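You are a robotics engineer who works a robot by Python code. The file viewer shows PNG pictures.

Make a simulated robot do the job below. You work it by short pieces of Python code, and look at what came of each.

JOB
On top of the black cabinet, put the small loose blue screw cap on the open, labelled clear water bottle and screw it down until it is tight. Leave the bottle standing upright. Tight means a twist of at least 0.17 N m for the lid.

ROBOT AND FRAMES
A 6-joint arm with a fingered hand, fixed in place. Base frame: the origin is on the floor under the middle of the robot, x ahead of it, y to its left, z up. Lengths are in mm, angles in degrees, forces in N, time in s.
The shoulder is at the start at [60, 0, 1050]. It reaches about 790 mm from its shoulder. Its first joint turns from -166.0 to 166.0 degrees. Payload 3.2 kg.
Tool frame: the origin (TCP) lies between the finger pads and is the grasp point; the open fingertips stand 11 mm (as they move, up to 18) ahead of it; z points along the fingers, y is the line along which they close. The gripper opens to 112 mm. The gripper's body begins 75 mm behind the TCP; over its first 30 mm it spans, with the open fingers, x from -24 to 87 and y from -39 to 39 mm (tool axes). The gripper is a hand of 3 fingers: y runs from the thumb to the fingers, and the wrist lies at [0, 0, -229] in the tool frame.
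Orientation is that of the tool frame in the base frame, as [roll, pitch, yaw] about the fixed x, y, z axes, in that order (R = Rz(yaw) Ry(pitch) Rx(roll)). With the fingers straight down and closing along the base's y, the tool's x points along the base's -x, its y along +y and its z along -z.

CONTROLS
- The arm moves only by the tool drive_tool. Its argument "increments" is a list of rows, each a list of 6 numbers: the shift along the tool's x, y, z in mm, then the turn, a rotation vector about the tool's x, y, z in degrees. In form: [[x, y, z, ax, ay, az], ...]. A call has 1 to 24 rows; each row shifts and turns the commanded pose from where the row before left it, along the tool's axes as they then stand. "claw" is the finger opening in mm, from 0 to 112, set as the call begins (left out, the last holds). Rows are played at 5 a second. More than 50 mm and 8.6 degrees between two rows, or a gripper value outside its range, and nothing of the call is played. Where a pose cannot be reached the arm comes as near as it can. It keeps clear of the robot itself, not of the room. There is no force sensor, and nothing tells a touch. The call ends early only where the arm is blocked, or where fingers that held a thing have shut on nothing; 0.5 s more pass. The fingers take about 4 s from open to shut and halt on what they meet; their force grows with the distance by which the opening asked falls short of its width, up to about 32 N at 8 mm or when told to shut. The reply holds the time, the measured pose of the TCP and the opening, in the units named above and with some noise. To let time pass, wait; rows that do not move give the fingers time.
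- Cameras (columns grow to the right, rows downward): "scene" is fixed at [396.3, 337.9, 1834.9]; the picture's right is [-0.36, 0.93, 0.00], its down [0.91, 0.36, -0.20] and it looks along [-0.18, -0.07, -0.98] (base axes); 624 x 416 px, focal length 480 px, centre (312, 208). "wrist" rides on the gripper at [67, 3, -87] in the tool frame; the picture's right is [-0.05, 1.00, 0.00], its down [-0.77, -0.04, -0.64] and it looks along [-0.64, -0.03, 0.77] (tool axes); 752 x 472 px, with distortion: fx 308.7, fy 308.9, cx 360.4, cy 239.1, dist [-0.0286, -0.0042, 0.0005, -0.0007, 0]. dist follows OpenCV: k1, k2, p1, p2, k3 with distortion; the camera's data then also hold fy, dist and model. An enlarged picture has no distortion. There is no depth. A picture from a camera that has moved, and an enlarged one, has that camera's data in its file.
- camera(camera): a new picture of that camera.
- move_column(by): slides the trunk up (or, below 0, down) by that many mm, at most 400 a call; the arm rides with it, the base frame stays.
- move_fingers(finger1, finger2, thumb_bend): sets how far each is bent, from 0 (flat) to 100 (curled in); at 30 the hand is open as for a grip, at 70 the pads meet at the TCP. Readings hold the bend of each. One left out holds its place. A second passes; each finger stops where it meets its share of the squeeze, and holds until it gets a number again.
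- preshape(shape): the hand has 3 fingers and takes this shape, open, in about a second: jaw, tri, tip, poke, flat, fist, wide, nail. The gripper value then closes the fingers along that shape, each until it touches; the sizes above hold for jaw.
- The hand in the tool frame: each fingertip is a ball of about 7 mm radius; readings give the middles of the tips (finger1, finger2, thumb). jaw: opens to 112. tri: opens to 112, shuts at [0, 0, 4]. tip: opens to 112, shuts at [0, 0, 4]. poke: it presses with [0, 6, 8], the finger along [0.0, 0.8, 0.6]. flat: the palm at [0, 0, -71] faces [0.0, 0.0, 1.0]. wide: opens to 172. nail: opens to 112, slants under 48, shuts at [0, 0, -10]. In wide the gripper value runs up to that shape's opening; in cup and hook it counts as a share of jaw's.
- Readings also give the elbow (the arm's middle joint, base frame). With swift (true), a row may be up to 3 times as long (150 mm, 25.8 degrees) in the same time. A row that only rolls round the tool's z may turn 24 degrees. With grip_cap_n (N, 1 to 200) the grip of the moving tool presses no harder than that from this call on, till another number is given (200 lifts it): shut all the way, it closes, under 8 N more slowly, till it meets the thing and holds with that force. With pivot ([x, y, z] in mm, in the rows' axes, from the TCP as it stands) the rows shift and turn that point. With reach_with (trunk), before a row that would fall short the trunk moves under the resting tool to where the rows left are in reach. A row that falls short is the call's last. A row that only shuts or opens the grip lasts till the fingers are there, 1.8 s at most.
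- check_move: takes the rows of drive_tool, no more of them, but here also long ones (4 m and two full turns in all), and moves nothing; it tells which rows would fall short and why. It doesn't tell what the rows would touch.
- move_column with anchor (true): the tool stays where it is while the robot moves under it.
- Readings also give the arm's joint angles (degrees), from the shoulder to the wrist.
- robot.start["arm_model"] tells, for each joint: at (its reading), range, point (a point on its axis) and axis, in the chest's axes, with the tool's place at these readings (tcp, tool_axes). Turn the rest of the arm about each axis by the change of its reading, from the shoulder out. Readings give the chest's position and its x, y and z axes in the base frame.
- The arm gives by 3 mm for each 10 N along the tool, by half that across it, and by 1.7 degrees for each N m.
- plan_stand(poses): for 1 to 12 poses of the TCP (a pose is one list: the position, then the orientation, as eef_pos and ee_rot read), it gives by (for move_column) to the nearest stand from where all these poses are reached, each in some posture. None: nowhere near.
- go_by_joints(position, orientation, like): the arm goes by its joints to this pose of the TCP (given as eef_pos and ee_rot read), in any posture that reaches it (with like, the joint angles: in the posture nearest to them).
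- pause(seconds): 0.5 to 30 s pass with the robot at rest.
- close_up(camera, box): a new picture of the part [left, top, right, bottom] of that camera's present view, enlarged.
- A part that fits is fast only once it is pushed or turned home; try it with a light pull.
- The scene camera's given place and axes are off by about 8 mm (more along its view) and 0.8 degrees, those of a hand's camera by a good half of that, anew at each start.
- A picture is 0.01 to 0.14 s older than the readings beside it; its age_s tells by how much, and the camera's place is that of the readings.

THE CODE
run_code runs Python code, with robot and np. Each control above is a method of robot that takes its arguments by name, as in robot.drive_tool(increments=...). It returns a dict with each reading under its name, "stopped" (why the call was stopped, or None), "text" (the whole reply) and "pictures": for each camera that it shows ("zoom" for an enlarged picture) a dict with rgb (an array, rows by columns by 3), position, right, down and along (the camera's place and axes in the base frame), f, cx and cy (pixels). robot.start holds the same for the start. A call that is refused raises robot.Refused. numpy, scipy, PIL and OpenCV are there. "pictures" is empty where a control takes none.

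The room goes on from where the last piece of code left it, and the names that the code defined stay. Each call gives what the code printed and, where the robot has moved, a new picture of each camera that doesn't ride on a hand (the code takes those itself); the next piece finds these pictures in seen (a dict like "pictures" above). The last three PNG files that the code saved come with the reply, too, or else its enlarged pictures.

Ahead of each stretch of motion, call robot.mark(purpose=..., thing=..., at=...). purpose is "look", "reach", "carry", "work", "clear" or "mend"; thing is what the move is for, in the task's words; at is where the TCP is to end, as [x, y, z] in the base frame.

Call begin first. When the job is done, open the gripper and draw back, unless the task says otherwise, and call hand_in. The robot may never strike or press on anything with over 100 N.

Request:
begin()

```text
The code runs in /workdir/runs/start0.
t: 0.0
eef_pos: [23.4, 277.9, 1200.0]
ee_rot: [180.0, -0.1, 179.9]
width: 111.9
shape: jaw
bend: [30.0, 30.0, 30.0]
fingertips: [[10.5, 61.9, 5.6], [-9.7, 62.1, 5.2], [-0.8, -62.7, 4.0]]
joint angles: [-97.5, -0.7, 0.0, 79.6, -44.3, 125.9, -36.8]
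elbow: [54.3, 28.1, 1346.4]
trunk travel left (down, up): [-533.0, 57.0]
chest position: [-0.2, -0.3, 1051.0]
chest axes: [[1.0, 0.0, 0.0001], [0.0, 1.0, -0.0001], [-0.0001, 0.0001, 1.0]]
at 0 s; pictures: scene
```

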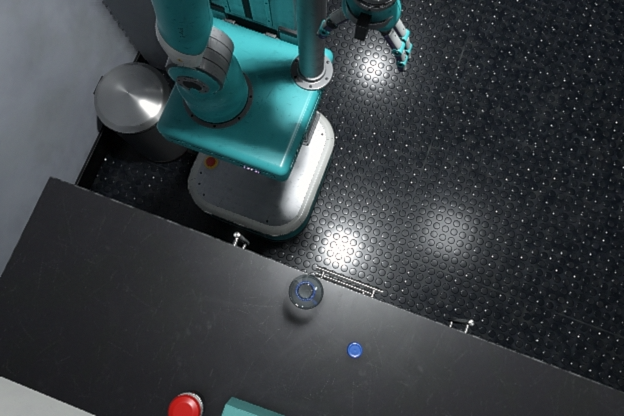

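```python
import pprint
s=robot.start
for k,v in s.items():
    if k=='pictures':
        for c,p in v.items():
            print(c,{a:(b if a!='rgb' else b.shape) for a,b in p.items()})
    else: print(k, v)
from PIL import Image
r=robot.close_up(camera='scene',box=[270,255,390,375])
z=r['pictures']['zoom']; print({a:(b if a!='rgb' else b.shape) for a,b in z.items()})
Image.fromarray(z['rgb']).save('z0.png')
r=robot.camera(camera='wrist'); w=r['pictures']['wrist']; print({a:(b if a!='rgb' else b.shape) for a,b in w.items()})
Image.fromarray(w['rgb']).save('w0.png')
```

```text
stopped None
text t: 0.0
eef_pos: [23.4, 277.9, 1200.0]
ee_rot: [180.0, -0.1, 179.9]
width: 111.9
shape: jaw
bend: [30.0, 30.0, 30.0]
fingertips: [[10.5, 61.9, 5.6], [-9.7, 62.1, 5.2], [-0.8, -62.7, 4.0]]
joint angles: [-97.5, -0.7, 0.0, 79.6, -44.3, 125.9, -36.8]
elbow: [54.3, 28.1, 1346.4]
trunk travel left (down, up): [-533.0, 57.0]
chest position: [-0.2, -0.3, 1051.0]
chest axes: [[1.0, 0.0, 0.0001], [0.0, 1.0, -0.0001], [-0.0001, 0.0001, 1.0]]
t 0.0
eef_pos [23.4, 277.9, 1200.0]
ee_rot [180.0, -0.1, 179.9]
width 111.9
shape jaw
bend [30.0, 30.0, 30.0]
fingertips [[10.5, 61.9, 5.6], [-9.7, 62.1, 5.2], [-0.8, -62.7, 4.0]]
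joint angles [-97.5, -0.7, 0.0, 79.6, -44.3, 125.9, -36.8]
elbow [54.3, 28.1, 1346.4]
trunk travel left (down, up) [-533.0, 57.0]
chest position [-0.2, -0.3, 1051.0]
chest axes [[1.0, 0.0, 0.0001], [0.0, 1.0, -0.0001], [-0.0001, 0.0001, 1.0]]
scene {'position': array([ 396.3,  337.9, 1834.9]), 'right': array([-0.3629,  0.9318,  0.    ]), 'down': array([ 0.9139,  0.3559, -0.1952]), 'along': array([-0.1819, -0.0708, -0.9808]), 'f': 479.7, 'cx': 312.0, 'cy': 208.0, 'age_s': 0.015, 'rgb': (416, 624, 3)}
wrist {'position': array([ -44.5,  281.1, 1289.4]), 'right': array([4.740e-02, 9.989e-01, 1.000e-04]), 'down': array([ 0.7719, -0.0367,  0.6346]), 'along': array([ 0.634 , -0.03  , -0.7728]), 'f': 308.7, 'cx': 360.4, 'cy': 239.1, 'fy': 308.9, 'dist': array([-0.0286, -0.0042,  0.0005, -0.0007,  0.    ]), 'model': 'radial', 'age_s': 0.026, 'rgb': (472, 752, 3)}
arm_model {'at': [-97.5, -0.65, 0.0, 79.63, -44.32, 125.91, -36.83], 'range': [[-164.0, 164.0], [-84.0, 118.0], [0.0, 0.0], [2.0, 147.0], [-164.0, 164.0], [-164.0, 164.0], [-172.0, 172.0]], 'point': [[60.1, -0.1, -152.2], [60.1, -0.1, 0.1], [60.2, -1.1, 88.8], [56.1, 30.1, 296.2], [46.2, 105.0, 345.5], [23.5, 277.9, 379.4], [23.3, 278.0, 309.4]], 'axis': [[-0.0001, 0.0001, -1.0], [-0.9914, -0.1306, 0.0001], [0.0, 0.0, 0.0], [-0.9914, -0.1306, 0.0001], [-0.1282, 0.9731, 0.1913], [-0.6935, 0.5205, -0.4981], [-0.0019, 0.0015, -1.0]], 'slides': [False, False, False, False, False, False, False], 'tcp': [23.0, 278.2, 150.7], 'tool_axes': [[-1.0, 0.0011, 0.0019], [0.0011, 1.0, 0.0015], [-0.0019, 0.0015, -1.0]]}
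{'position': array([ 396.3,  337.9, 1834.9]), 'right': array([-0.3629,  0.9318,  0.    ]), 'down': array([ 0.9139,  0.3559, -0.1952]), 'along': array([-0.1819, -0.0708, -0.9808]), 'f': 1662.9, 'cx': 249.6, 'cy': -162.9, 'age_s': 0.015, 'rgb': (416, 624, 3)}
{'position': array([ -44.5,  281.1, 1289.4]), 'right': array([4.740e-02, 9.989e-01, 1.000e-04]), 'down': array([ 0.7719, -0.0367,  0.6346]), 'along': array([ 0.634 , -0.03  , -0.7728]), 'f': 308.7, 'cx': 360.4, 'cy': 239.1, 'fy': 308.9, 'dist': array([-0.0286, -0.0042,  0.0005, -0.0007,  0.    ]), 'model': 'radial', 'age_s': 0.026, 'rgb': (472, 752, 3)}
at 0 s; pictures: z0.png, w0.png
```

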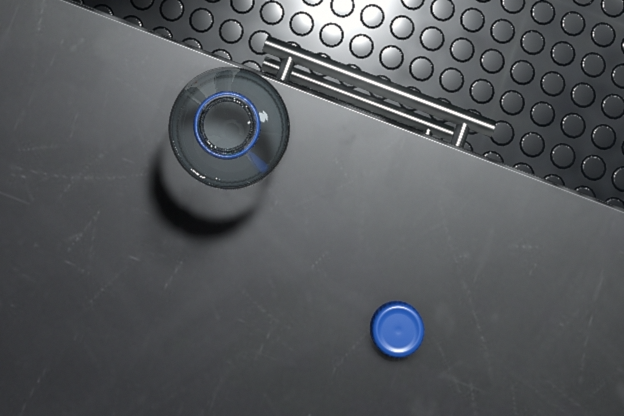

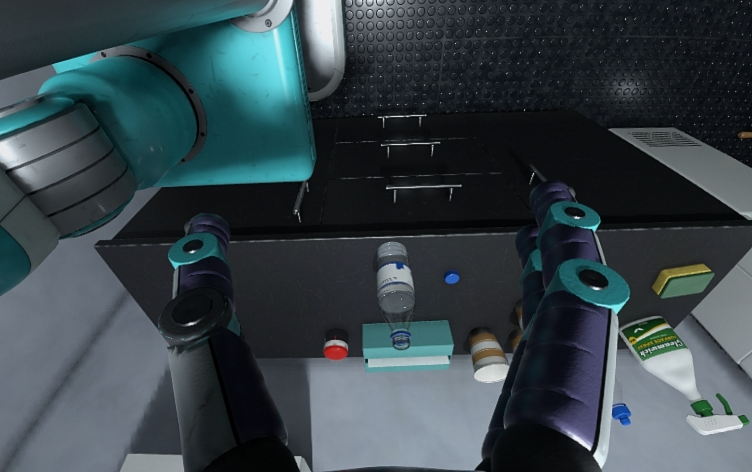

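```python
def zoom(cam,box,name=None,rot=False):
    r=robot.close_up(camera=cam,box=box)
    z=r['pictures']['zoom']
    if name:
        im=Image.fromarray(z['rgb'])
        if rot: im=im.rotate(180)
        im.save(name)
    return z
def info(z): print({a:(b if a!='rgb' else b.shape) for a,b in z.items()})
zb=zoom('wrist',[330,230,480,360],'a.png'); info(zb)
zs=zoom('scene',[270,267,348,319],'b.png'); info(zs)
zc=zoom('scene',[316,324,394,376],'c.png'); info(zc)
```

```text
{'position': array([ -44.5,  281.1, 1289.4]), 'right': array([4.740e-02, 9.989e-01, 1.000e-04]), 'down': array([ 0.7719, -0.0367,  0.6346]), 'along': array([ 0.634 , -0.03  , -0.7728]), 'f': 1110.8, 'cx': 213.5, 'cy': 32.9, 'age_s': 0.026, 'rgb': (472, 752, 3)}
{'position': array([ 396.3,  337.9, 1834.9]), 'right': array([-0.3629,  0.9318,  0.    ]), 'down': array([ 0.9139,  0.3559, -0.1952]), 'along': array([-0.1819, -0.0708, -0.9808]), 'f': 3837.5, 'cx': 336.0, 'cy': -472.0, 'age_s': 0.015, 'rgb': (416, 624, 3)}
{'position': array([ 396.3,  337.9, 1834.9]), 'right': array([-0.3629,  0.9318,  0.    ]), 'down': array([ 0.9139,  0.3559, -0.1952]), 'along': array([-0.1819, -0.0708, -0.9808]), 'f': 3837.5, 'cx': -32.0, 'cy': -928.0, 'age_s': 0.015, 'rgb': (416, 624, 3)}
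at 0 s; pictures: a.png, b.png, c.png
```

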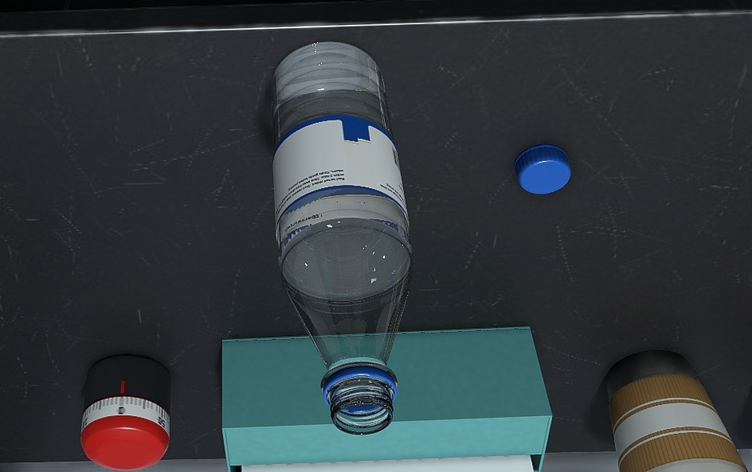

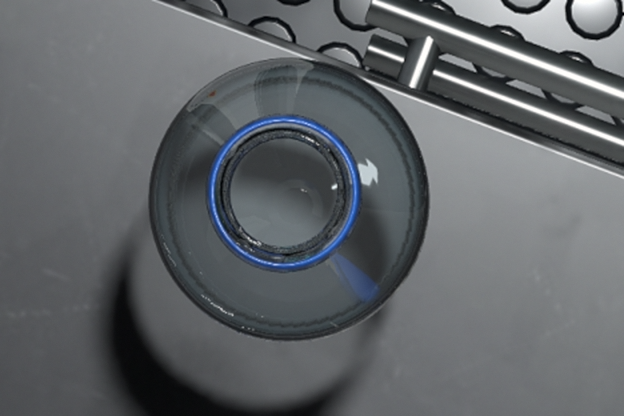

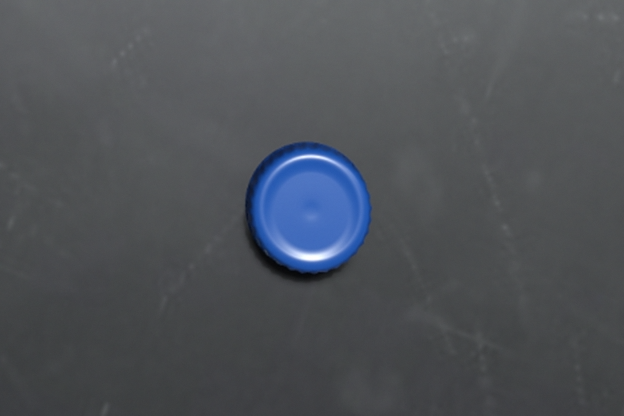

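```python
def ray(p,u,v):
    d=p['along']+p['right']*(u-p['cx'])/p['f']+p['down']*(v-p['cy'])/p.get('fy',p['f'])
    return np.array(p['position'],float), d/np.linalg.norm(d)
def tri(rays):
    A=np.zeros((3,3));b=np.zeros(3)
    for o,d in rays:
        M=np.eye(3)-np.outer(d,d);A+=M;b+=M@o
    x=np.linalg.solve(A,b)
    return x,[np.linalg.norm(np.cross(x-o,d)) for o,d in rays]
def atz(p,u,v,z):
    o,d=ray(p,u,v); return o+d*(z-o[2])/d[2]
def proj(p,X):
    X=np.atleast_2d(X)-p['position']; z=X@p['along']
    return np.c_[p['cx']+p['f']*(X@p['right'])/z, p['cy']+p.get('fy',p['f'])*(X@p['down'])/z]
cap,e=tri([ray(zb,544.5,175.5),ray(zc,311,209)]);print(cap,e)
mouth,e=tri([ray(zb,362,414),ray(zs,283,191.5)]);print(mouth,e)
print('cap dia',124/3837.5*((cap-zc['position'])@zc['along']), 56/1110.8*((cap-zb['position'])@zb['along']))
print('mouth dia',124/3837.5*((mouth-zc['position'])@zc['along']), 62/1110.8*((mouth-zb['position'])@zb['along']))
zb2=zoom('wrist',[365,315,440,362],'a.png',True); info(zb2)
zb3=zoom('wrist',[415,255,490,302],'b.png',True); info(zb3)
zb4=zoom('wrist',[290,200,590,420],'c.png',True); info(zb4)
```

```text
[450.39295995 453.46111213 831.7717119 ] [np.float64(1.7028891092480662), np.float64(1.7028891092481713)]
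[ 381.10008523  322.07627182 1028.57083615] [np.float64(1.7786684254535803), np.float64(1.7786684254535208)]
cap dia 31.209127456301403 33.38656903159192
mouth dia 25.67996631046575 26.242830851545737
{'position': array([ -44.5,  281.1, 1289.4]), 'right': array([4.740e-02, 9.989e-01, 1.000e-04]), 'down': array([ 0.7719, -0.0367,  0.6346]), 'along': array([ 0.634 , -0.03  , -0.7728]), 'f': 3056.8, 'cx': -44.2, 'cy': -752.4, 'age_s': 0.026, 'rgb': (472, 752, 3)}
{'position': array([ -44.5,  281.1, 1289.4]), 'right': array([4.740e-02, 9.989e-01, 1.000e-04]), 'down': array([ 0.7719, -0.0367,  0.6346]), 'along': array([ 0.634 , -0.03  , -0.7728]), 'f': 3059.5, 'cx': -542.4, 'cy': -156.7, 'age_s': 0.026, 'rgb': (472, 752, 3)}
{'position': array([ -44.5,  281.1, 1289.4]), 'right': array([4.740e-02, 9.989e-01, 1.000e-04]), 'down': array([ 0.7719, -0.0367,  0.6346]), 'along': array([ 0.634 , -0.03  , -0.7728]), 'f': 642.7, 'cx': 202.9, 'cy': 83.1, 'age_s': 0.026, 'rgb': (472, 752, 3)}
at 0 s; pictures: a.png, b.png, c.png
```

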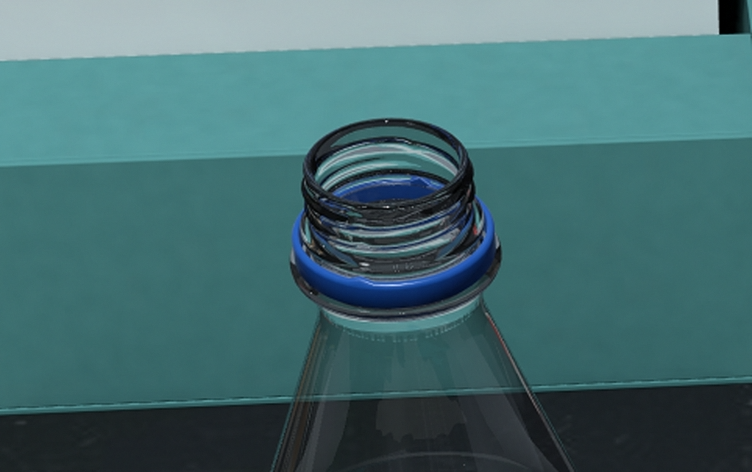

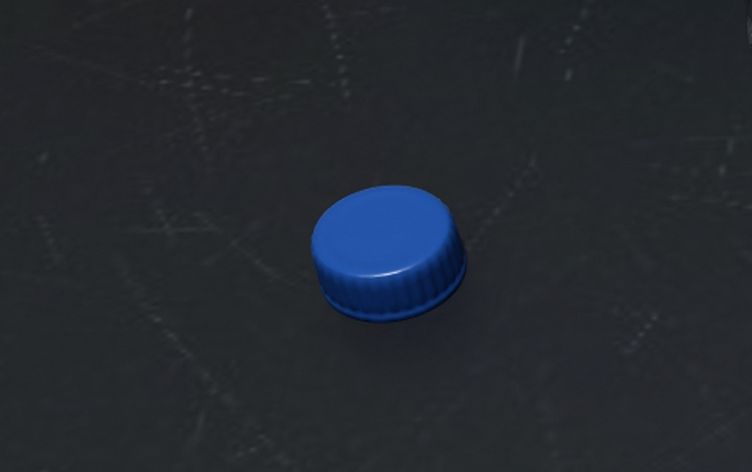

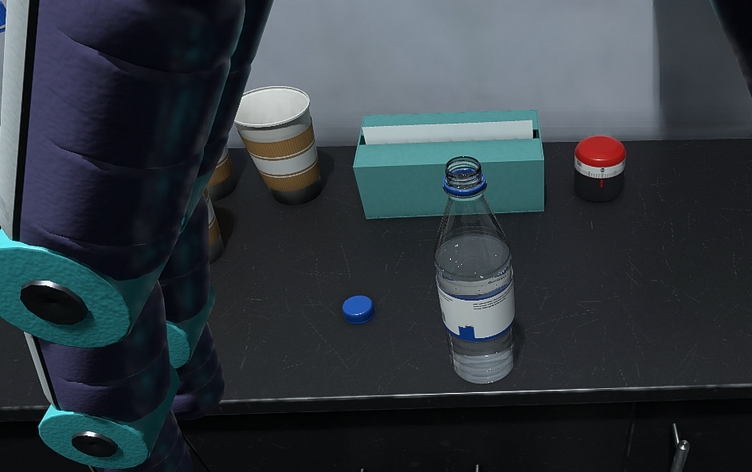

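```python
from scipy.spatial.transform import Rotation as Rot
from scipy.optimize import least_squares
am=robot.start['arm_model']
def fk(q,chest=np.array([-0.2,-0.3,1051.0]),full=False):
    R=np.eye(3);t=np.zeros(3);pts=[]
    for i in range(7):
        a=np.array(am['axis'][i]);p=np.array(am['point'][i])
        pts.append(R@p+t+chest)
        if np.linalg.norm(a)<0.5: continue
        Ri=Rot.from_rotvec(a/np.linalg.norm(a)*np.radians(q[i]-am['at'][i])).as_matrix()
        t=t+R@(p-Ri@p);R=R@Ri
    P=R@np.array(am['tcp'])+t+chest; RR=R@np.array(am['tool_axes']).T
    return (P,RR,pts) if full else (P,RR)
def ik(P,R,q0,chest=np.array([-0.2,-0.3,1051.0])):
    idx=[0,1,3,4,5,6]
    def f(x):
        q=np.zeros(7);q[idx]=x;p,r=fk(q,chest)
        return np.r_[p-P,200*Rot.from_matrix(r@R.T).as_rotvec()]
    s=least_squares(f,np.array(q0,float)[idx]);q=np.zeros(7);q[idx]=s.x
    return q,np.linalg.norm(s.fun)
def rpy2R(r): return Rot.from_euler('xyz',r,degrees=True).as_matrix()
def R2rpy(R): return Rot.from_matrix(R).as_euler('xyz',degrees=True)
def down(yaw): return rpy2R([180,0,yaw])
np.set_printoptions(precision=2,suppress=True,linewidth=160)
print(robot.plan_stand(poses=[[450,453,835,180,0,180]])['text'])
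print(robot.plan_stand(poses=[[381,322,1035,180,0,180]])['text'])
rad=np.array([390,453,0.]);rad/=np.linalg.norm(rad);tan=np.cross([0,0,1],rad)
q0=robot.start['joint angles']
for lean in [8,9,10,11,12,14]:
    R=Rot.from_rotvec(-tan*np.radians(lean)).as_matrix()@down(229.3)
    q,e=ik(np.array([450,453,835.]),R,[-50,60,0,50,-40,100,-100])
    print(lean,R[:,2],q,round(e,2),robot.plan_stand(poses=[[450,453,835,*R2rpy(R)]])['text'])
    print(np.array(fk(q,full=True)[2])[3:])
print(ik(np.array([381,322,1035.]),down(229),[-50,30,0,70,-40,100,-100]))
z=zoom('scene',[300,0,430,87],'a.png')
z=zoom('wrist',[470,160,670,340],'b.png',True)
z=zoom('wrist',[120,190,300,360],'c.png',True)
```

```text
by: None
by: 0.0
8 [ 0.09  0.11 -0.99] [ -49.28   82.46    0.     13.9   -26.26   89.19 -116.26] 3.51 by: None
[[ 254.01  225.23 1056.33]
 [ 310.62  291.07 1080.79]
 [ 425.81  424.85 1061.  ]
 [ 432.7   432.96  991.81]]
9 [ 0.1   0.12 -0.99] [ -49.28   82.49    0.     13.9   -26.03   88.59 -116.03] 0.89 by: None
[[ 254.01  225.23 1056.2 ]
 [ 310.63  291.08 1080.63]
 [ 425.81  424.86 1060.76]
 [ 433.04  433.36  991.65]]
10 [ 0.11  0.13 -0.98] [ -49.28   77.35    0.     24.95  -22.81   80.07 -112.81] 0.0 by: None
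[[ 252.94  223.97 1082.83]
 [ 310.9   291.38 1098.18]
 [ 424.12  422.9  1060.23]
 [ 431.99  432.14  991.29]]
11 [ 0.12  0.14 -0.98] [ -49.28   74.38    0.     31.44  -20.82   74.46 -110.82] 0.0 by: None
[[ 251.61  222.42 1098.14]
 [ 310.07  290.41 1108.02]
 [ 421.56  419.93 1059.5 ]
 [ 430.21  430.08  990.78]]
12 [ 0.14  0.16 -0.98] [ -49.28   72.27    0.     36.1   -19.35   70.09 -109.34] 0.0 by: None
[[ 250.35  220.96 1108.92]
 [ 309.04  289.21 1114.79]
 [ 419.01  416.97 1058.71]
 [ 428.44  428.02  990.23]]
14 [ 0.16  0.18 -0.97] [ -49.28   69.09    0.     43.27  -17.     62.81 -106.99] 0.0 by: None
[[ 247.97  218.19 1125.01]
 [ 306.79  286.59 1124.6 ]
 [ 413.94  411.07 1056.91]
 [ 424.92  423.93  988.99]]
(array([ -45.11,   33.64,    0.  ,   66.97,  -28.66,   95.05, -122.54]), np.float64(3.5869088221567453e-11))
at 0 s; pictures: scene, a.png, b.png, c.png
```

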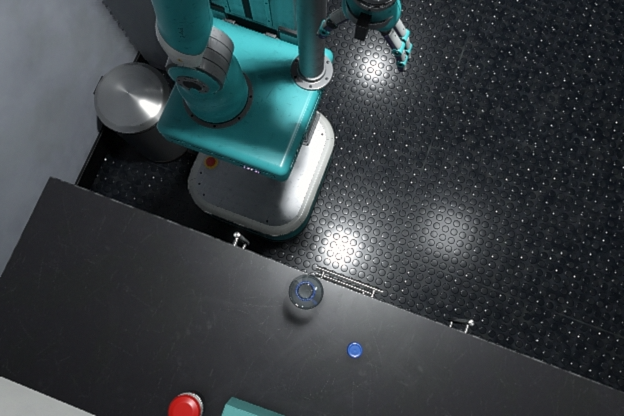

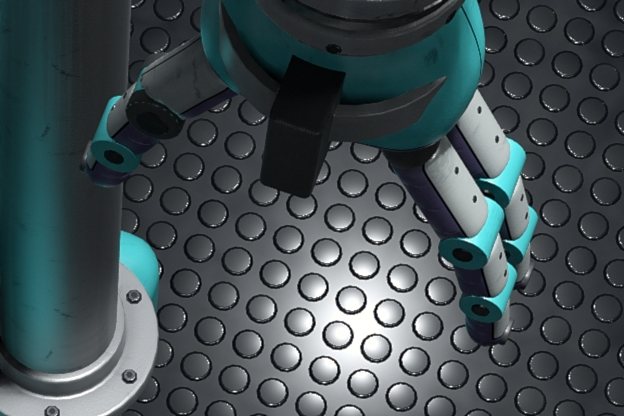

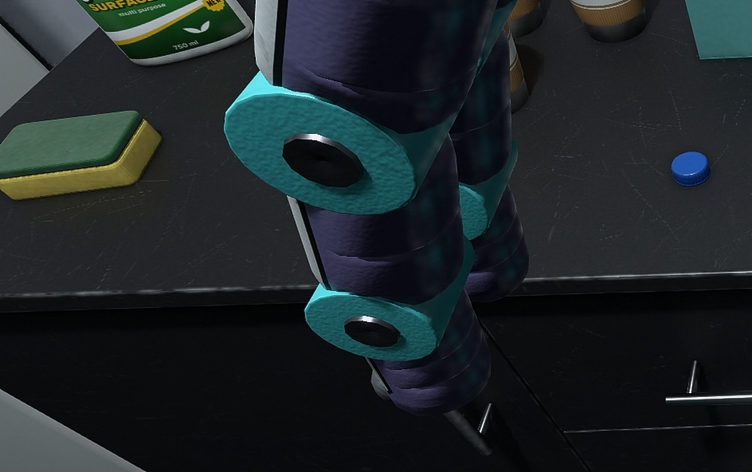

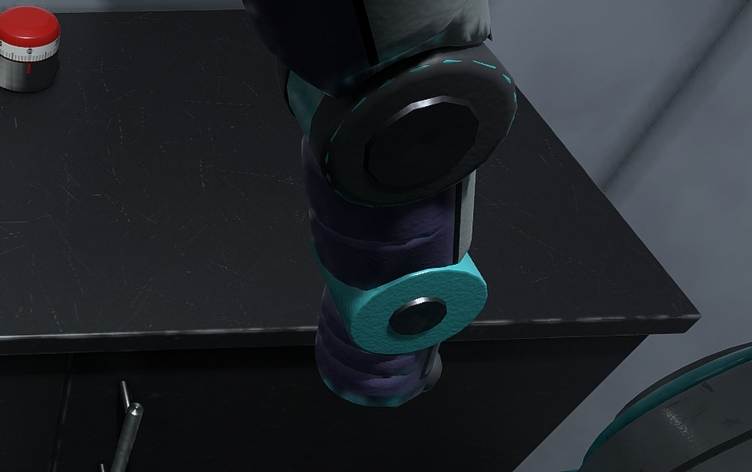

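```python
import cv2
def undist(p,u,v):
    if 'dist' not in p: return u,v
    K=np.array([[p['f'],0,p['cx']],[0,p['fy'],p['cy']],[0,0,1]])
    return cv2.undistortPoints(np.array([[[u,v]]],float),K,np.array(p['dist'],float),P=K)[0,0]
for n,(u,v) in dict(cup1=(484,338),cup2=(524,310),cup3=(520,340),boxR=(448,320),boxL=(363,324),edge=(400,235),timer=(336,337)).items():
    print(n,atz(w,*undist(w,u,v),819))
r=robot.camera(camera='wrist');print(r.keys()); print(r['text'])
from scipy.interpolate import CubicSpline
cmdP=np.array([23.4,277.9,1200.0]);cmdR=rpy2R([180,-0.1,179.9])
def mkrows(poses):
    P,R=cmdP,cmdR;rows=[]
    for p,r in poses:
        rows.append([float(x) for x in np.r_[R.T@(p-P),np.degrees(Rot.from_matrix(R.T@r).as_rotvec())]]);P,R=p,r
    return rows
def show(r):
    print({k:r.get(k) for k in ['stopped','t','eef_pos','ee_rot','width','bend','fingertips','joint angles','chest position']})
def go(poses,**kw):
    global cmdP,cmdR,last
    rows=mkrows(poses)
    r=robot.drive_tool(increments=rows,**kw)
    cmdP,cmdR=np.array(poses[-1][0],float),poses[-1][1]; last=r
    show(r)
    print('err',np.array(r['eef_pos'])-cmdP,np.degrees(Rot.from_matrix(rpy2R(r['ee_rot'])@cmdR.T).as_rotvec()))
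    return r
def leanR(lean,yaw): return Rot.from_rotvec(-tan*np.radians(lean)).as_matrix()@down(yaw)
cs=CubicSpline([0,7,13,18],np.array([cmdP,[235,385,1140],[378,430,1025],[432,443,905]]),bc_type='natural')
path=[(cs(i),leanR(12*min(1,i/15),180+(49.3-180)*i/18)) for i in range(1,19)]
rows=np.array(mkrows(path));print(np.linalg.norm(rows[:,:3],axis=1),np.linalg.norm(rows[:,3:],axis=1))
q=q0
for p,R in path:
    q,e=ik(p,R,q);print(p,q,round(e,1))
print(robot.check_move(increments=rows.tolist())['text'])
```

```text
cup1 [702.7  580.57 819.  ]
cup2 [585.87 654.7  819.  ]
cup3 [718.96 682.81 819.  ]
boxR [615.87 471.48 819.  ]
boxL [621.64 256.23 819.  ]
edge [334.74 340.55 819.  ]
timer [676.53 181.65 819.  ]
dict_keys(['stopped', 'text', 'taken', 'pictures'])
taken
[35.94 35.8  35.53 35.17 34.74 34.32 33.96 33.7  33.28 32.61 31.68 30.52 29.14 27.76 26.81 26.29 26.03 25.93] [7.21 7.3  7.3  7.3  7.3  7.3  7.3  7.3  7.3  7.3  7.3  7.3  7.3  7.3  7.3  7.26 7.26 7.26]
[  54.43  295.02 1194.04] [-91.46   1.42   0.    79.01 -43.09 122.81 -33.9 ] 0.0
[  85.36  311.91 1187.75] [-86.03   4.14   0.    77.22 -42.05 120.31 -30.66] 0.0
[ 116.08  328.35 1180.81] [-81.16   7.32   0.    74.84 -41.02 117.94 -26.95] 0.0
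[ 146.51  344.1  1172.89] [-76.83  10.85   0.    72.02 -40.01 115.7  -22.79] 0.0
[ 176.54  358.95 1163.67] [-72.98  14.63   0.    68.89 -38.97 113.53 -18.2 ] 0.0
[ 206.07  372.66 1152.81] [-69.54  18.56   0.    65.65 -37.88 111.32 -13.21] 0.0
[ 235.  385. 1140.] [-66.45  22.55   0.    62.48 -36.68 108.96  -7.81] 0.0
[ 263.17  395.81 1125.  ] [-63.64  26.51   0.    59.56 -35.32 106.31  -2.01] 0.0
[ 290.2   405.14 1107.98] [-61.12  30.42   0.    56.93 -33.83 103.39   4.15] 0.0
[ 315.64  413.11 1089.2 ] [-58.88  34.23   0.    54.62 -32.24 100.22  10.66] 0.0
[ 339.05  419.83 1068.94] [-56.92  37.87   0.    52.71 -30.58  96.78  17.51] 0.0
[ 359.99  425.43 1047.45] [-55.25  41.27   0.    51.34 -28.83  93.03  24.71] 0.0
[ 378.  430. 1025.] [-53.87  44.33   0.    50.67 -27.    88.88  32.3 ] 0.0
[ 392.84  433.68 1001.83] [-52.78  46.99   0.    50.81 -25.08  84.27  40.26] 0.0
[404.98 436.64 978.11] [-51.91  49.36   0.    51.55 -23.14  79.33  48.49] 0.0
[415.11 439.06 953.97] [-51.2   52.58   0.    50.51 -22.01  76.6   55.97] 0.0
[423.89 441.12 929.56] [-50.59  55.84   0.    49.36 -20.97  73.98  63.5 ] 0.0
[432. 443. 905.] [-50.04  59.32   0.    47.71 -20.08  71.73  70.94] 0.0
every row is in reach
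fingertips at the last pose, as now bent (base frame): [[486.0, 412.0, 904.0], [473.0, 397.0, 899.0], [384.0, 486.0, 903.0]]
at 0 s; pictures: scene
```

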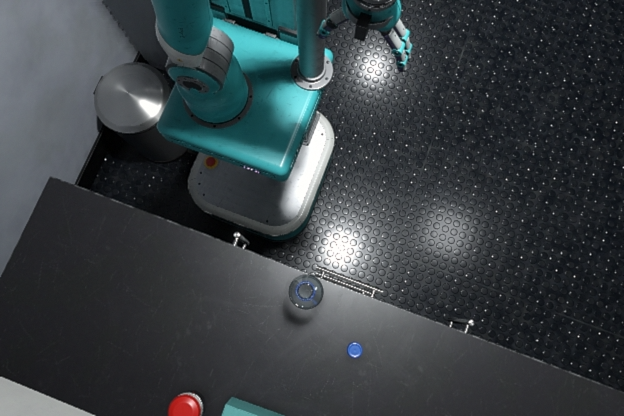

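```python
robot.mark(purpose='reach',thing='blue screw cap',at=[450,453,836])
r=go(path[:12],claw=54)
w1=robot.camera(camera='wrist')['pictures']['wrist'];r1=r
Image.fromarray(w1['rgb']).save('a.png');info(w1)
```

```text
{'stopped': None, 't': 2.9, 'eef_pos': [359.2, 426.1, 1048.2], 'ee_rot': [173.6, -6.9, 93.1], 'width': 54.4, 'bend': [51.0, 51.0, 51.0], 'fingertips': [[10.0, 33.8, 4.4], [-10.5, 33.7, 4.5], [0.2, -34.2, 4.3]], 'joint angles': [-55.2, 41.4, 0.0, 50.4, -29.1, 94.1, 24.2], 'chest position': [-0.3, -0.2, 1051.1]}
err [-0.79  0.67  0.75] [-0.05  0.25 -0.14]
{'position': array([ 349.6,  481.7, 1143.9]), 'right': array([ 0.99, -0.  ,  0.11]), 'down': array([-0.06, -0.85,  0.53]), 'along': array([ 0.09, -0.53, -0.84]), 'f': 308.7, 'cx': 360.4, 'cy': 239.1, 'fy': 308.9, 'dist': array([-0.03, -0.  ,  0.  , -0.  ,  0.  ]), 'model': 'radial', 'age_s': 0.022, 'rgb': (472, 752, 3)}
at 3 s; pictures: scene, a.png
```

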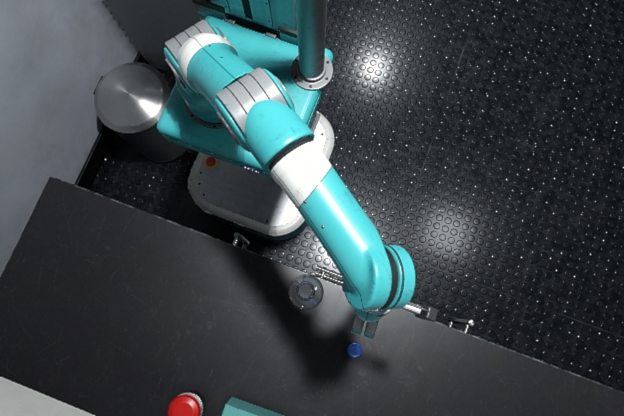

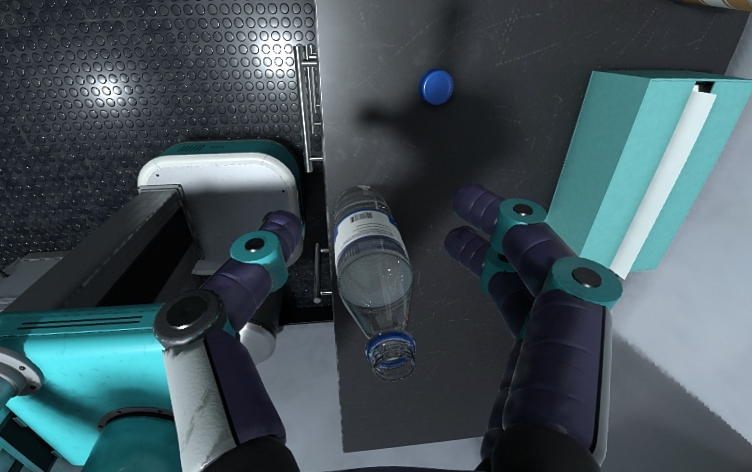

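```python
z1c=zoom('wrist',[389,57,485,117],'a.png');info(z1c)
z1m=zoom('wrist',[336,322,448,392],'b.png');info(z1m)
z1b=zoom('wrist',[280,175,480,300])
z1f=zoom('wrist',[230,150,560,330])
s1=zoom('scene',[250,150,490,370],'c.png');info(s1)
print(proj(s1,np.array(fk(r1['joint angles'],full=True)[2])))
```

```text
{'position': array([ 349.6,  481.7, 1143.9]), 'right': array([ 0.99, -0.  ,  0.11]), 'down': array([-0.06, -0.85,  0.53]), 'along': array([ 0.09, -0.53, -0.84]), 'f': 2327.3, 'cx': -211.1, 'cy': 1396.8, 'age_s': 0.022, 'rgb': (472, 752, 3)}
{'position': array([ 349.6,  481.7, 1143.9]), 'right': array([ 0.99, -0.  ,  0.11]), 'down': array([-0.06, -0.85,  0.53]), 'along': array([ 0.09, -0.53, -0.84]), 'f': 2040.6, 'cx': 164.2, 'cy': -548.5, 'age_s': 0.022, 'rgb': (472, 752, 3)}
{'position': array([ 396.3,  337.9, 1834.9]), 'right': array([-0.36,  0.93,  0.  ]), 'down': array([ 0.91,  0.36, -0.2 ]), 'along': array([-0.18, -0.07, -0.98]), 'f': 907.0, 'cx': 202.3, 'cy': 109.7, 'age_s': 0.044, 'rgb': (416, 624, 3)}
[[  27.69 -111.89]
 [  -2.86 -182.22]
 [  15.6  -169.78]
 [ 100.58  -85.48]
 [ 166.9    -2.05]
 [ 327.33  231.3 ]
 [ 322.4   252.65]]
at 3 s; pictures: a.png, b.png, c.png
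```

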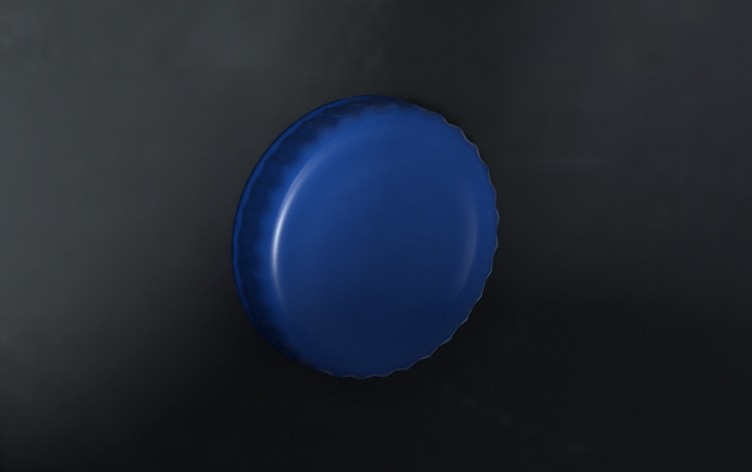

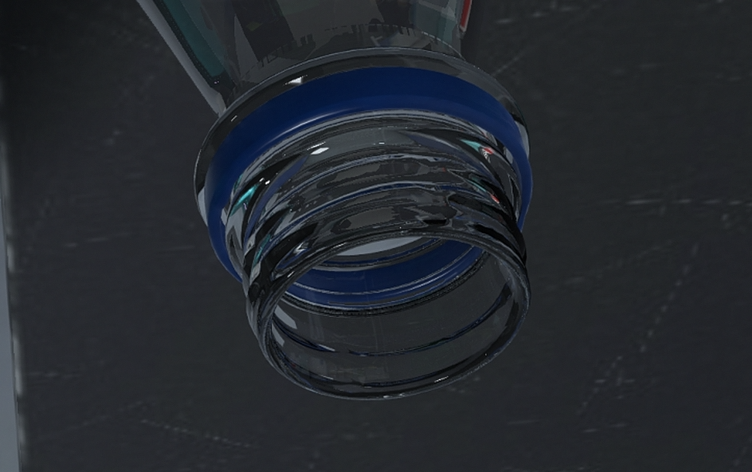

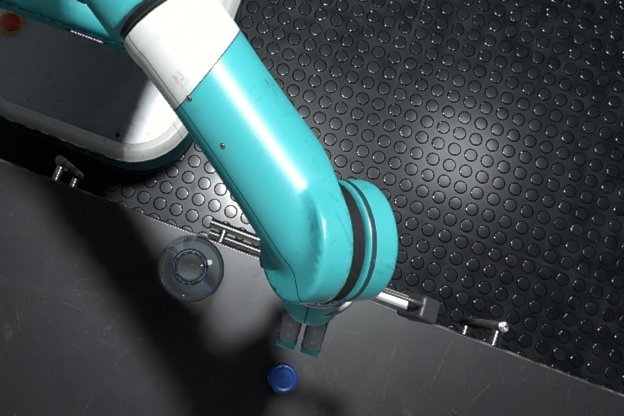

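```python
cap,e=tri([ray(zb3,751-383,471-231),ray(zc,311,209),ray(z1c,376,240)]);print(cap,e)
print(tri([ray(zb3,751-383,471-231),ray(z1c,376,240)]))
mouth,e=tri([ray(zb2,751-388,471-163),ray(zs,283,191.5),ray(z1m,394,313)]);print(mouth,e)
print(tri([ray(zb2,751-388,471-163),ray(z1m,394,313)]))
from PIL import ImageDraw
def circ(c,r,n=np.array([0,0,1.]),N=60):
    n=np.array(n,float)/np.linalg.norm(n);a=np.cross(n,[1,0.01,0]);a/=np.linalg.norm(a);b=np.cross(n,a)
    t=np.linspace(0,2*np.pi,N);return c+r*(np.outer(np.cos(t),a)+np.outer(np.sin(t),b))
def overlay(p,curves,name,gam=0.7):
    im=Image.fromarray((255*(p['rgb']/255.)**gam).astype(np.uint8));d=ImageDraw.Draw(im)
    cols=['red','yellow','lime','magenta','cyan','orange']
    for i,c in enumerate(curves):
        for u,v in proj(p,c): d.ellipse([u-.8,v-.8,u+.8,v+.8],fill=cols[i%6])
    im.save(name)
def tipsW(r): return np.array(r['eef_pos'])+np.array(r['fingertips'])@rpy2R(r['ee_rot']).T
overlay(z1f,[circ(t,7,t-z1f['position']) for t in tipsW(r1)],'a.png')
overlay(z1b,[],'b.png')
```

```text
[451.71 451.64 834.78] [np.float64(3.7601375341185364), np.float64(1.0733257237079654), np.float64(4.374624474593117)]
(array([453.71, 451.96, 832.59]), [np.float64(3.954183800329632), np.float64(3.9541838003296537)])
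[ 380.72  321.37 1032.85] [np.float64(2.7065311141470296), np.float64(1.1710819238352894), np.float64(1.8627916511182887)]
(array([ 379.91,  322.31, 1033.41]), [np.float64(2.162864847732226), np.float64(2.1628648477320334)])
at 3 s; pictures: a.png, b.png
```

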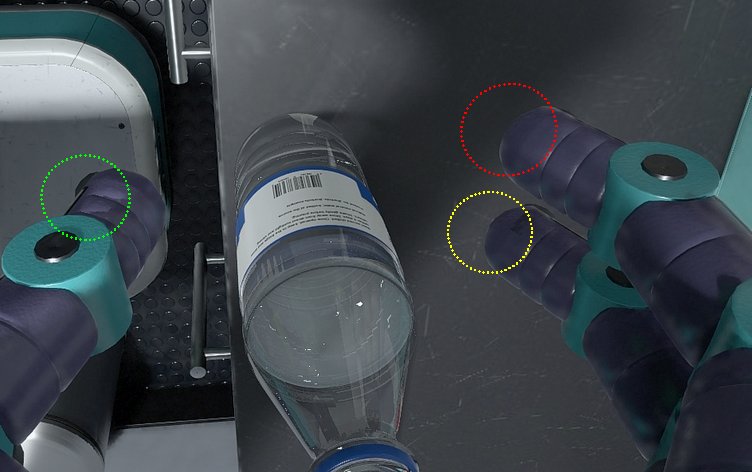

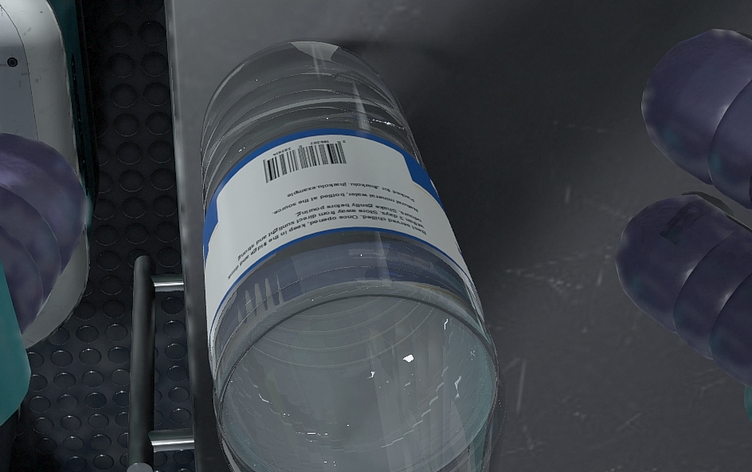

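```python
z0t=z
z1t=zoom('wrist',[240,195,336,255]);overlay(z1t,[],'a.png',0.55)
z1g=zoom('wrist',[400,175,560,275]);overlay(z1g,[],'b.png',0.55)
z1x=zoom('wrist',[520,50,752,300]);
z1h=zoom('wrist',[240,30,400,190]);
def camtool(p,r):
    R=rpy2R(r['ee_rot']);return R.T@(p['position']-np.array(r['eef_pos'])),R.T@np.c_[p['right'],p['down'],p['along']]
np.set_printoptions(precision=4)
print(camtool(w,robot.start));print(camtool(w1,r1));print(camtool(z1t,r1))
np.set_printoptions(precision=2)
```

```text
(array([ 68.0614,   3.0815, -89.2813]), array([[-0.0457, -0.7709, -0.6354],
       [ 0.999 , -0.0354, -0.0289],
       [-0.0002, -0.6359,  0.7717]]))
(array([ 67.129 ,   3.3017, -88.4579]), array([[-0.0446, -0.7714, -0.6348],
       [ 0.9989, -0.0354, -0.0271],
       [-0.0016, -0.6354,  0.7722]]))
(array([ 67.129 ,   3.3017, -88.4579]), array([[-0.0446, -0.7714, -0.6348],
       [ 0.9989, -0.0354, -0.0271],
       [-0.0016, -0.6354,  0.7722]]))
at 3 s; pictures: a.png, b.png
```

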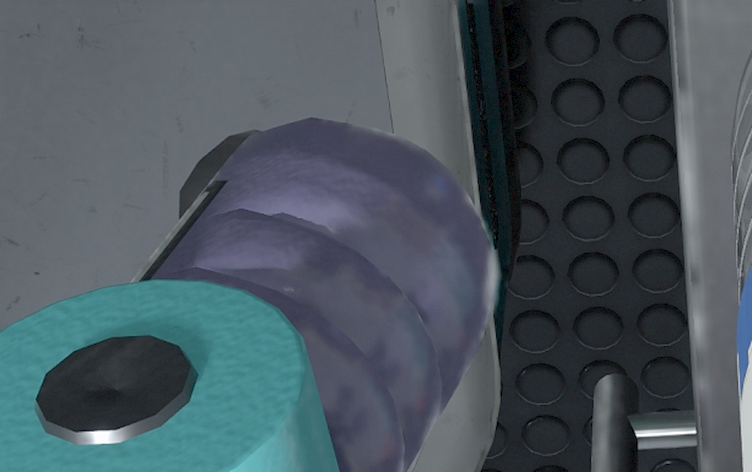

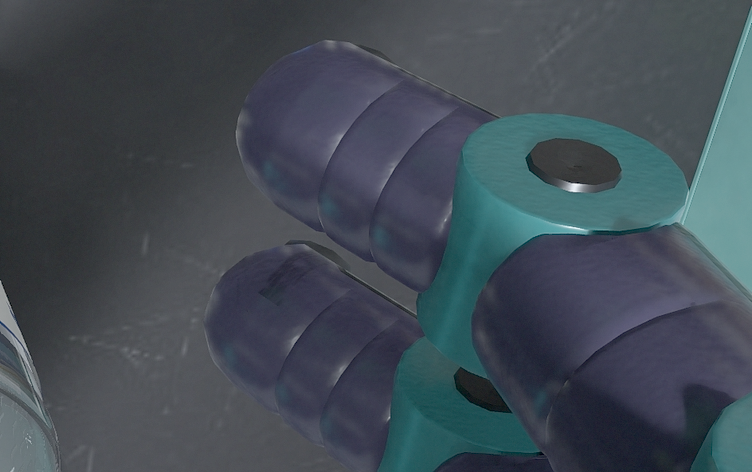

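```python
r=go(path[12:]);r2=r
w2=robot.camera(camera='wrist')['pictures']['wrist']
Image.fromarray(w2['rgb']).save('a.png');print(camtool(w2,r2))
def zoomat(cam,pic,X,hw,name=None,gam=0.7):
    u,v=projd(pic,X)[0];H,W=pic['rgb'].shape[:2];hh=hw*H/W
    u=np.clip(u,hw,W-hw);v=np.clip(v,hh,H-hh)
    z=zoom(cam,[int(round(x)) for x in (u-hw,v-hh,u+hw,v+hh)])
    if name: overlay(z,[],name,gam)
    return z
def projd(p,X):
    uv=proj(p,X)
    if 'dist' not in p: return uv
    x=(uv[:,0]-p['cx'])/p['f'];y=(uv[:,1]-p['cy'])/p['fy'];k1,k2,p1,p2,k3=p['dist'];r2_=x*x+y*y
    k=1+k1*r2_+k2*r2_**2
    return np.c_[p['cx']+p['f']*(x*k+2*p1*x*y+p2*(r2_+2*x*x)),p['cy']+p['fy']*(y*k+p1*(r2_+2*y*y)+2*p2*x*y)]
z2c=zoomat('wrist',w2,cap,60,'b.png')
```

```text
{'stopped': None, 't': 4.7, 'eef_pos': [430.3, 444.0, 905.7], 'ee_rot': [180.0, -11.9, 49.3], 'width': 54.4, 'bend': [51.0, 51.0, 51.0], 'fingertips': [[10.0, 33.8, 4.4], [-10.5, 33.7, 4.5], [0.2, -34.2, 4.3]], 'joint angles': [-50.0, 59.2, 0.0, 47.5, -20.1, 72.1, 70.8], 'chest position': [-0.2, -0.3, 1051.1]}
err [-1.7  1.   0.7] [-0.07  0.07  0.  ]
(array([ 67.93,   4.61, -88.8 ]), array([[-0.05, -0.77, -0.63],
       [ 1.  , -0.03, -0.03],
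       [ 0.  , -0.63,  0.77]]))
at 5 s; pictures: scene, a.png, b.png
```

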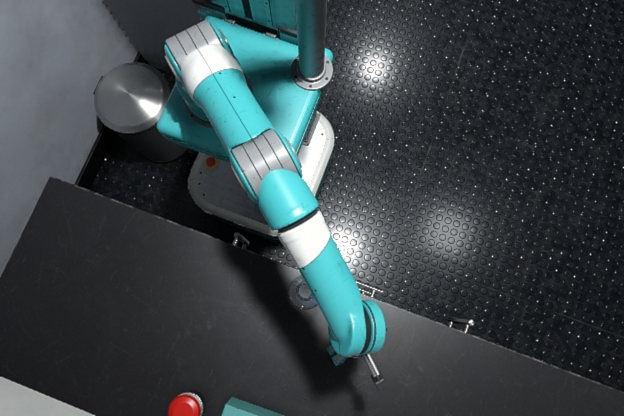

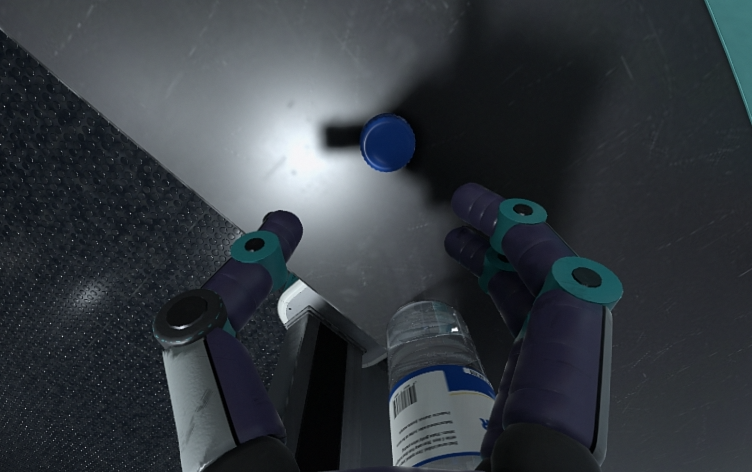

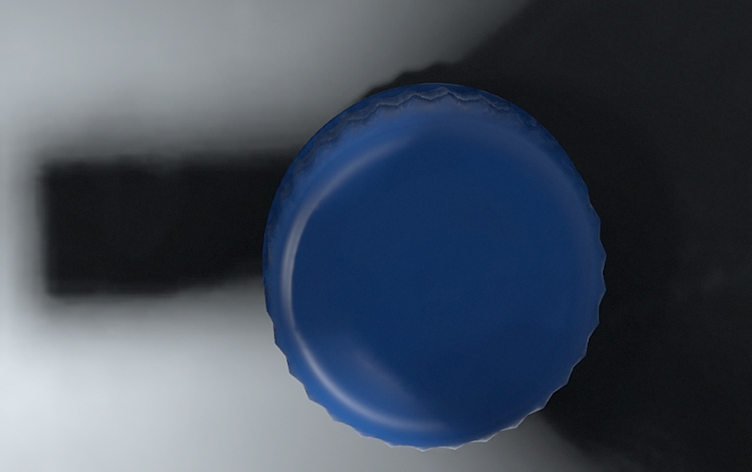

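```python
def bluemask(p,th=12,seed=None):
    a=cv2.GaussianBlur(p['rgb'].astype(np.float32),(0,0),1.0)
    m=((a[...,2]-a[...,0]>th)&(a[...,2]>1.45*a[...,0])).astype(np.uint8)
    m=cv2.morphologyEx(m,cv2.MORPH_OPEN,np.ones((3,3),np.uint8))
    m=cv2.morphologyEx(m,cv2.MORPH_CLOSE,np.ones((9,9),np.uint8))
    n,l,st,c=cv2.connectedComponentsWithStats(m)
    k=1+np.argmax(st[1:,4]) if seed is None else l[seed[1],seed[0]]
    return (l==k).astype(np.uint8)
def hullpts(m):
    c,_=cv2.findContours(m,cv2.RETR_EXTERNAL,cv2.CHAIN_APPROX_NONE);return cv2.convexHull(max(c,key=len))[:,0].astype(float)+0.5
ang=np.linspace(0,2*np.pi,24,endpoint=False);DIRS=np.c_[np.cos(ang),np.sin(ang)]
def supp(pts): return (pts@DIRS.T).max(0)
def corr(p,c,d=None):
    M=np.c_[p['right'],p['down'],p['along']];u,_,vt=np.linalg.svd(M);M=u@vt
    pos=p['position']+M@c[:3];M=M@Rot.from_rotvec(np.radians(c[3:6])).as_matrix()
    if d is not None: pos=pos+d[:3];M=Rot.from_rotvec(np.radians(d[3:])).as_matrix()@M
    q=dict(p);q.update(position=pos,right=M[:,0],down=M[:,1],along=M[:,2]);return q
def capmodel(c,rb,rt,h,f,n=np.array([0,0,1.])):
    n=n/np.linalg.norm(n)
    L=[circ(c,rb,n),circ(c+n*1.0,rb,n)]
    for a in np.radians([0,30,60,90]): L.append(circ(c+n*(h-f+f*np.sin(a)),rt-f+f*np.cos(a),n))
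    return np.vstack(L)
capobs=[(zb3,0),(z1c,1),(z2c,2),(zc,'s')]
capsup=[supp(hullpts(bluemask(p,th))) for (p,_),th in zip(capobs,[30,14,14,40])]
def circres(p,pts,c,r,n=np.array([0,0,1.])):
    C=proj(p,circ(c,r,n,N=241));ctr=C.mean(0);out=[]
    for x in pts:
        i=np.argmin(((C[:-1]-x)**2).sum(1));t=C[(i+1)%240]-C[(i-1)%240];nn=np.array([t[1],-t[0]]);nn/=np.linalg.norm(nn)
        if nn@(C[i]-ctr)<0: nn=-nn
        out.append((x-C[i])@nn)
    return np.array(out)
# middle of the rim
rim=[(z1m,1,np.array([(265,330),(300,273),(350,245),(400,232),(450,232),(500,250),(523,290),(500,341),(450,378),(400,394),(350,396),(300,382)],float)),
     (zb2,0,np.array([(752-u,472-v) for u,v in [(307,168),(345,130),(386,122),(430,128),(468,160),(430,198),(388,206),(345,201)]],float)),
     (zs,'s',np.array([(283+57.5*np.cos(a),191.5+57.5*np.sin(a)) for a in ang[::3]]))]
CT=np.array([67,3,-87.]); 
RC=np.mean([camtool(p,r)[1] for p,r in [(w,robot.start),(w1,r1),(w2,r2)]],0);u_,_,vt_=np.linalg.svd(RC);RC=u_@vt_
def toolpose(p):
    M=np.c_[p['right'],p['down'],p['along']];u,_,vt=np.linalg.svd(M);R=u@vt@RC.T
    return p['position']-R@CT,R
def intool(p):
    q=dict(p);q.update(position=CT.copy(),right=RC[:,0],down=RC[:,1],along=RC[:,2]);return q
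tipobs=[(z1g,np.array([10,33.9,4.4]),[(236,130),(245,95),(265,66),(300,47),(243,165),(262,195)]),
        (z1g,np.array([-10,33.9,4.4]),[(205,320),(212,290),(230,266),(260,249),(211,355),(228,380)]),
        (z1t,np.array([0,-34.3,4.0]),[(498,262),(482,215),(450,172),(400,138),(315,118),(490,315)])]
def unpack(x): return dict(cw=x[:6],cs=x[6:12],cap=x[12:15],cp=x[15:19],mouth=x[19:22],rm=x[22],rt=x[23],d=x[24:].reshape(-1,6))
def view(p,k,P): return corr(p,P['cs']) if k=='s' else corr(p,P['cw'],P['d'][k])
def res(x,wt=1,parts=False):
    P=unpack(x);o=[]
    for (p,k),s_ in zip(capobs,capsup): o.append((supp(proj(view(p,k,P),capmodel(P['cap'],*P['cp'])))-s_)/3)
    for p,k,pts in rim: o.append(circres(view(p,k,P),pts,P['mouth'],P['rm'])/3)
    for p,c,pts in tipobs:
        q=corr(intool(p),P['cw']);o.append(wt*np.array([np.linalg.norm(np.cross(c-q['position'],ray(q,*uv)[1]))-P['rt'] for uv in pts])/1.0)
    o+=[P['cw']/np.array([4,4,4,.5,.5,.5]),P['cs']/np.array([8,8,14,.8,.8,.8]),(P['d']/np.array([.4,.4,.4,.06,.06,.06])).ravel(),[(P['rt']-7)/.5,(P['cp'][3]-2)/1]]
    return o if parts else np.concatenate(o)
x0=np.r_[np.zeros(12),452,452,820,16.3,16,13,2,380,322,1032,12.5,7,np.zeros(18)]
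for wt in (0,1):
    sol=least_squares(res,x0,args=(wt,));P=unpack(sol.x);sd=unpack(np.sqrt(np.diag(np.linalg.inv(sol.jac.T@sol.jac))))
    print('wt',wt,'cost',sol.cost)
    for k in P: print(k,P[k],sd[k] if k!='d' else '')
    print([round(float(np.sqrt(np.mean(np.square(a)))),2) for a in res(sol.x,wt,True)])
overlay(view(zb3,0,P),[capmodel(P['cap'],*P['cp'])],'a.png')
overlay(view(z1m,1,P),[circ(P['mouth'],P['rm'])],'b.png')
q=corr(intool(z1f),P['cw']);overlay(q,[circ(c,P['rt'],c-q['position']) for _,c,_ in tipobs],'c.png')
```

```text
wt 0 cost 7.541861299691123
cw [-3.44 -2.62 -0.58 -0.27 -0.32 -0.45] [1.69 2.98 3.04 0.17 0.2  0.26]
cs [ 5.17 -3.92 -7.33  0.05 -0.24  0.87] [4.8  4.59 8.53 0.33 0.4  0.47]
cap [450.51 449.17 819.28] [1.52 1.34 4.28]
cp [15.79 15.52 12.56  1.96] [0.17 0.18 0.82 0.94]
mouth [ 378.08  318.79 1031.56] [1.16 0.7  3.97]
rm 11.915792527388245 0.1362414855561216
rt 7.0 0.5
d [[-0.   -0.   -0.05  0.   -0.   -0.  ]
 [-0.04 -0.05  0.02 -0.01  0.01  0.01]
 [ 0.05  0.05  0.02  0.   -0.01  0.  ]] 
[0.14, 0.18, 0.21, 0.25, 0.62, 0.42, 0.12, 0.0, 0.0, 0.0, 0.67, 0.61, 0.1, 0.03]
wt 1 cost 8.523599492618349
cw [-5.2  -1.9  -1.43 -0.19 -0.15 -0.61] [0.46 0.51 1.65 0.12 0.1  0.18]
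cs [ 4.8  -4.84 -9.97  0.08 -0.18  0.83] [4.79 4.4  7.76 0.32 0.39 0.46]
cap [449.45 449.87 819.52] [0.58 0.61 1.56]
cp [15.86 15.59 12.39  1.9 ] [0.14 0.15 0.81 0.94]
mouth [ 377.1   318.92 1032.3 ] [0.56 0.59 1.39]
rm 11.915602369483373 0.10485572143166356
rt 7.043071313491177 0.33886161700829676
d [[ 0.    0.01 -0.07  0.01 -0.   -0.  ]
 [-0.01  0.05  0.08  0.    0.01  0.01]
 [ 0.02 -0.06 -0.03 -0.   -0.    0.  ]] 
[0.16, 0.16, 0.2, 0.27, 0.6, 0.43, 0.12, 0.23, 0.2, 0.21, 0.79, 0.63, 0.11, 0.09]
at 5 s; pictures: a.png, b.png, c.png
```

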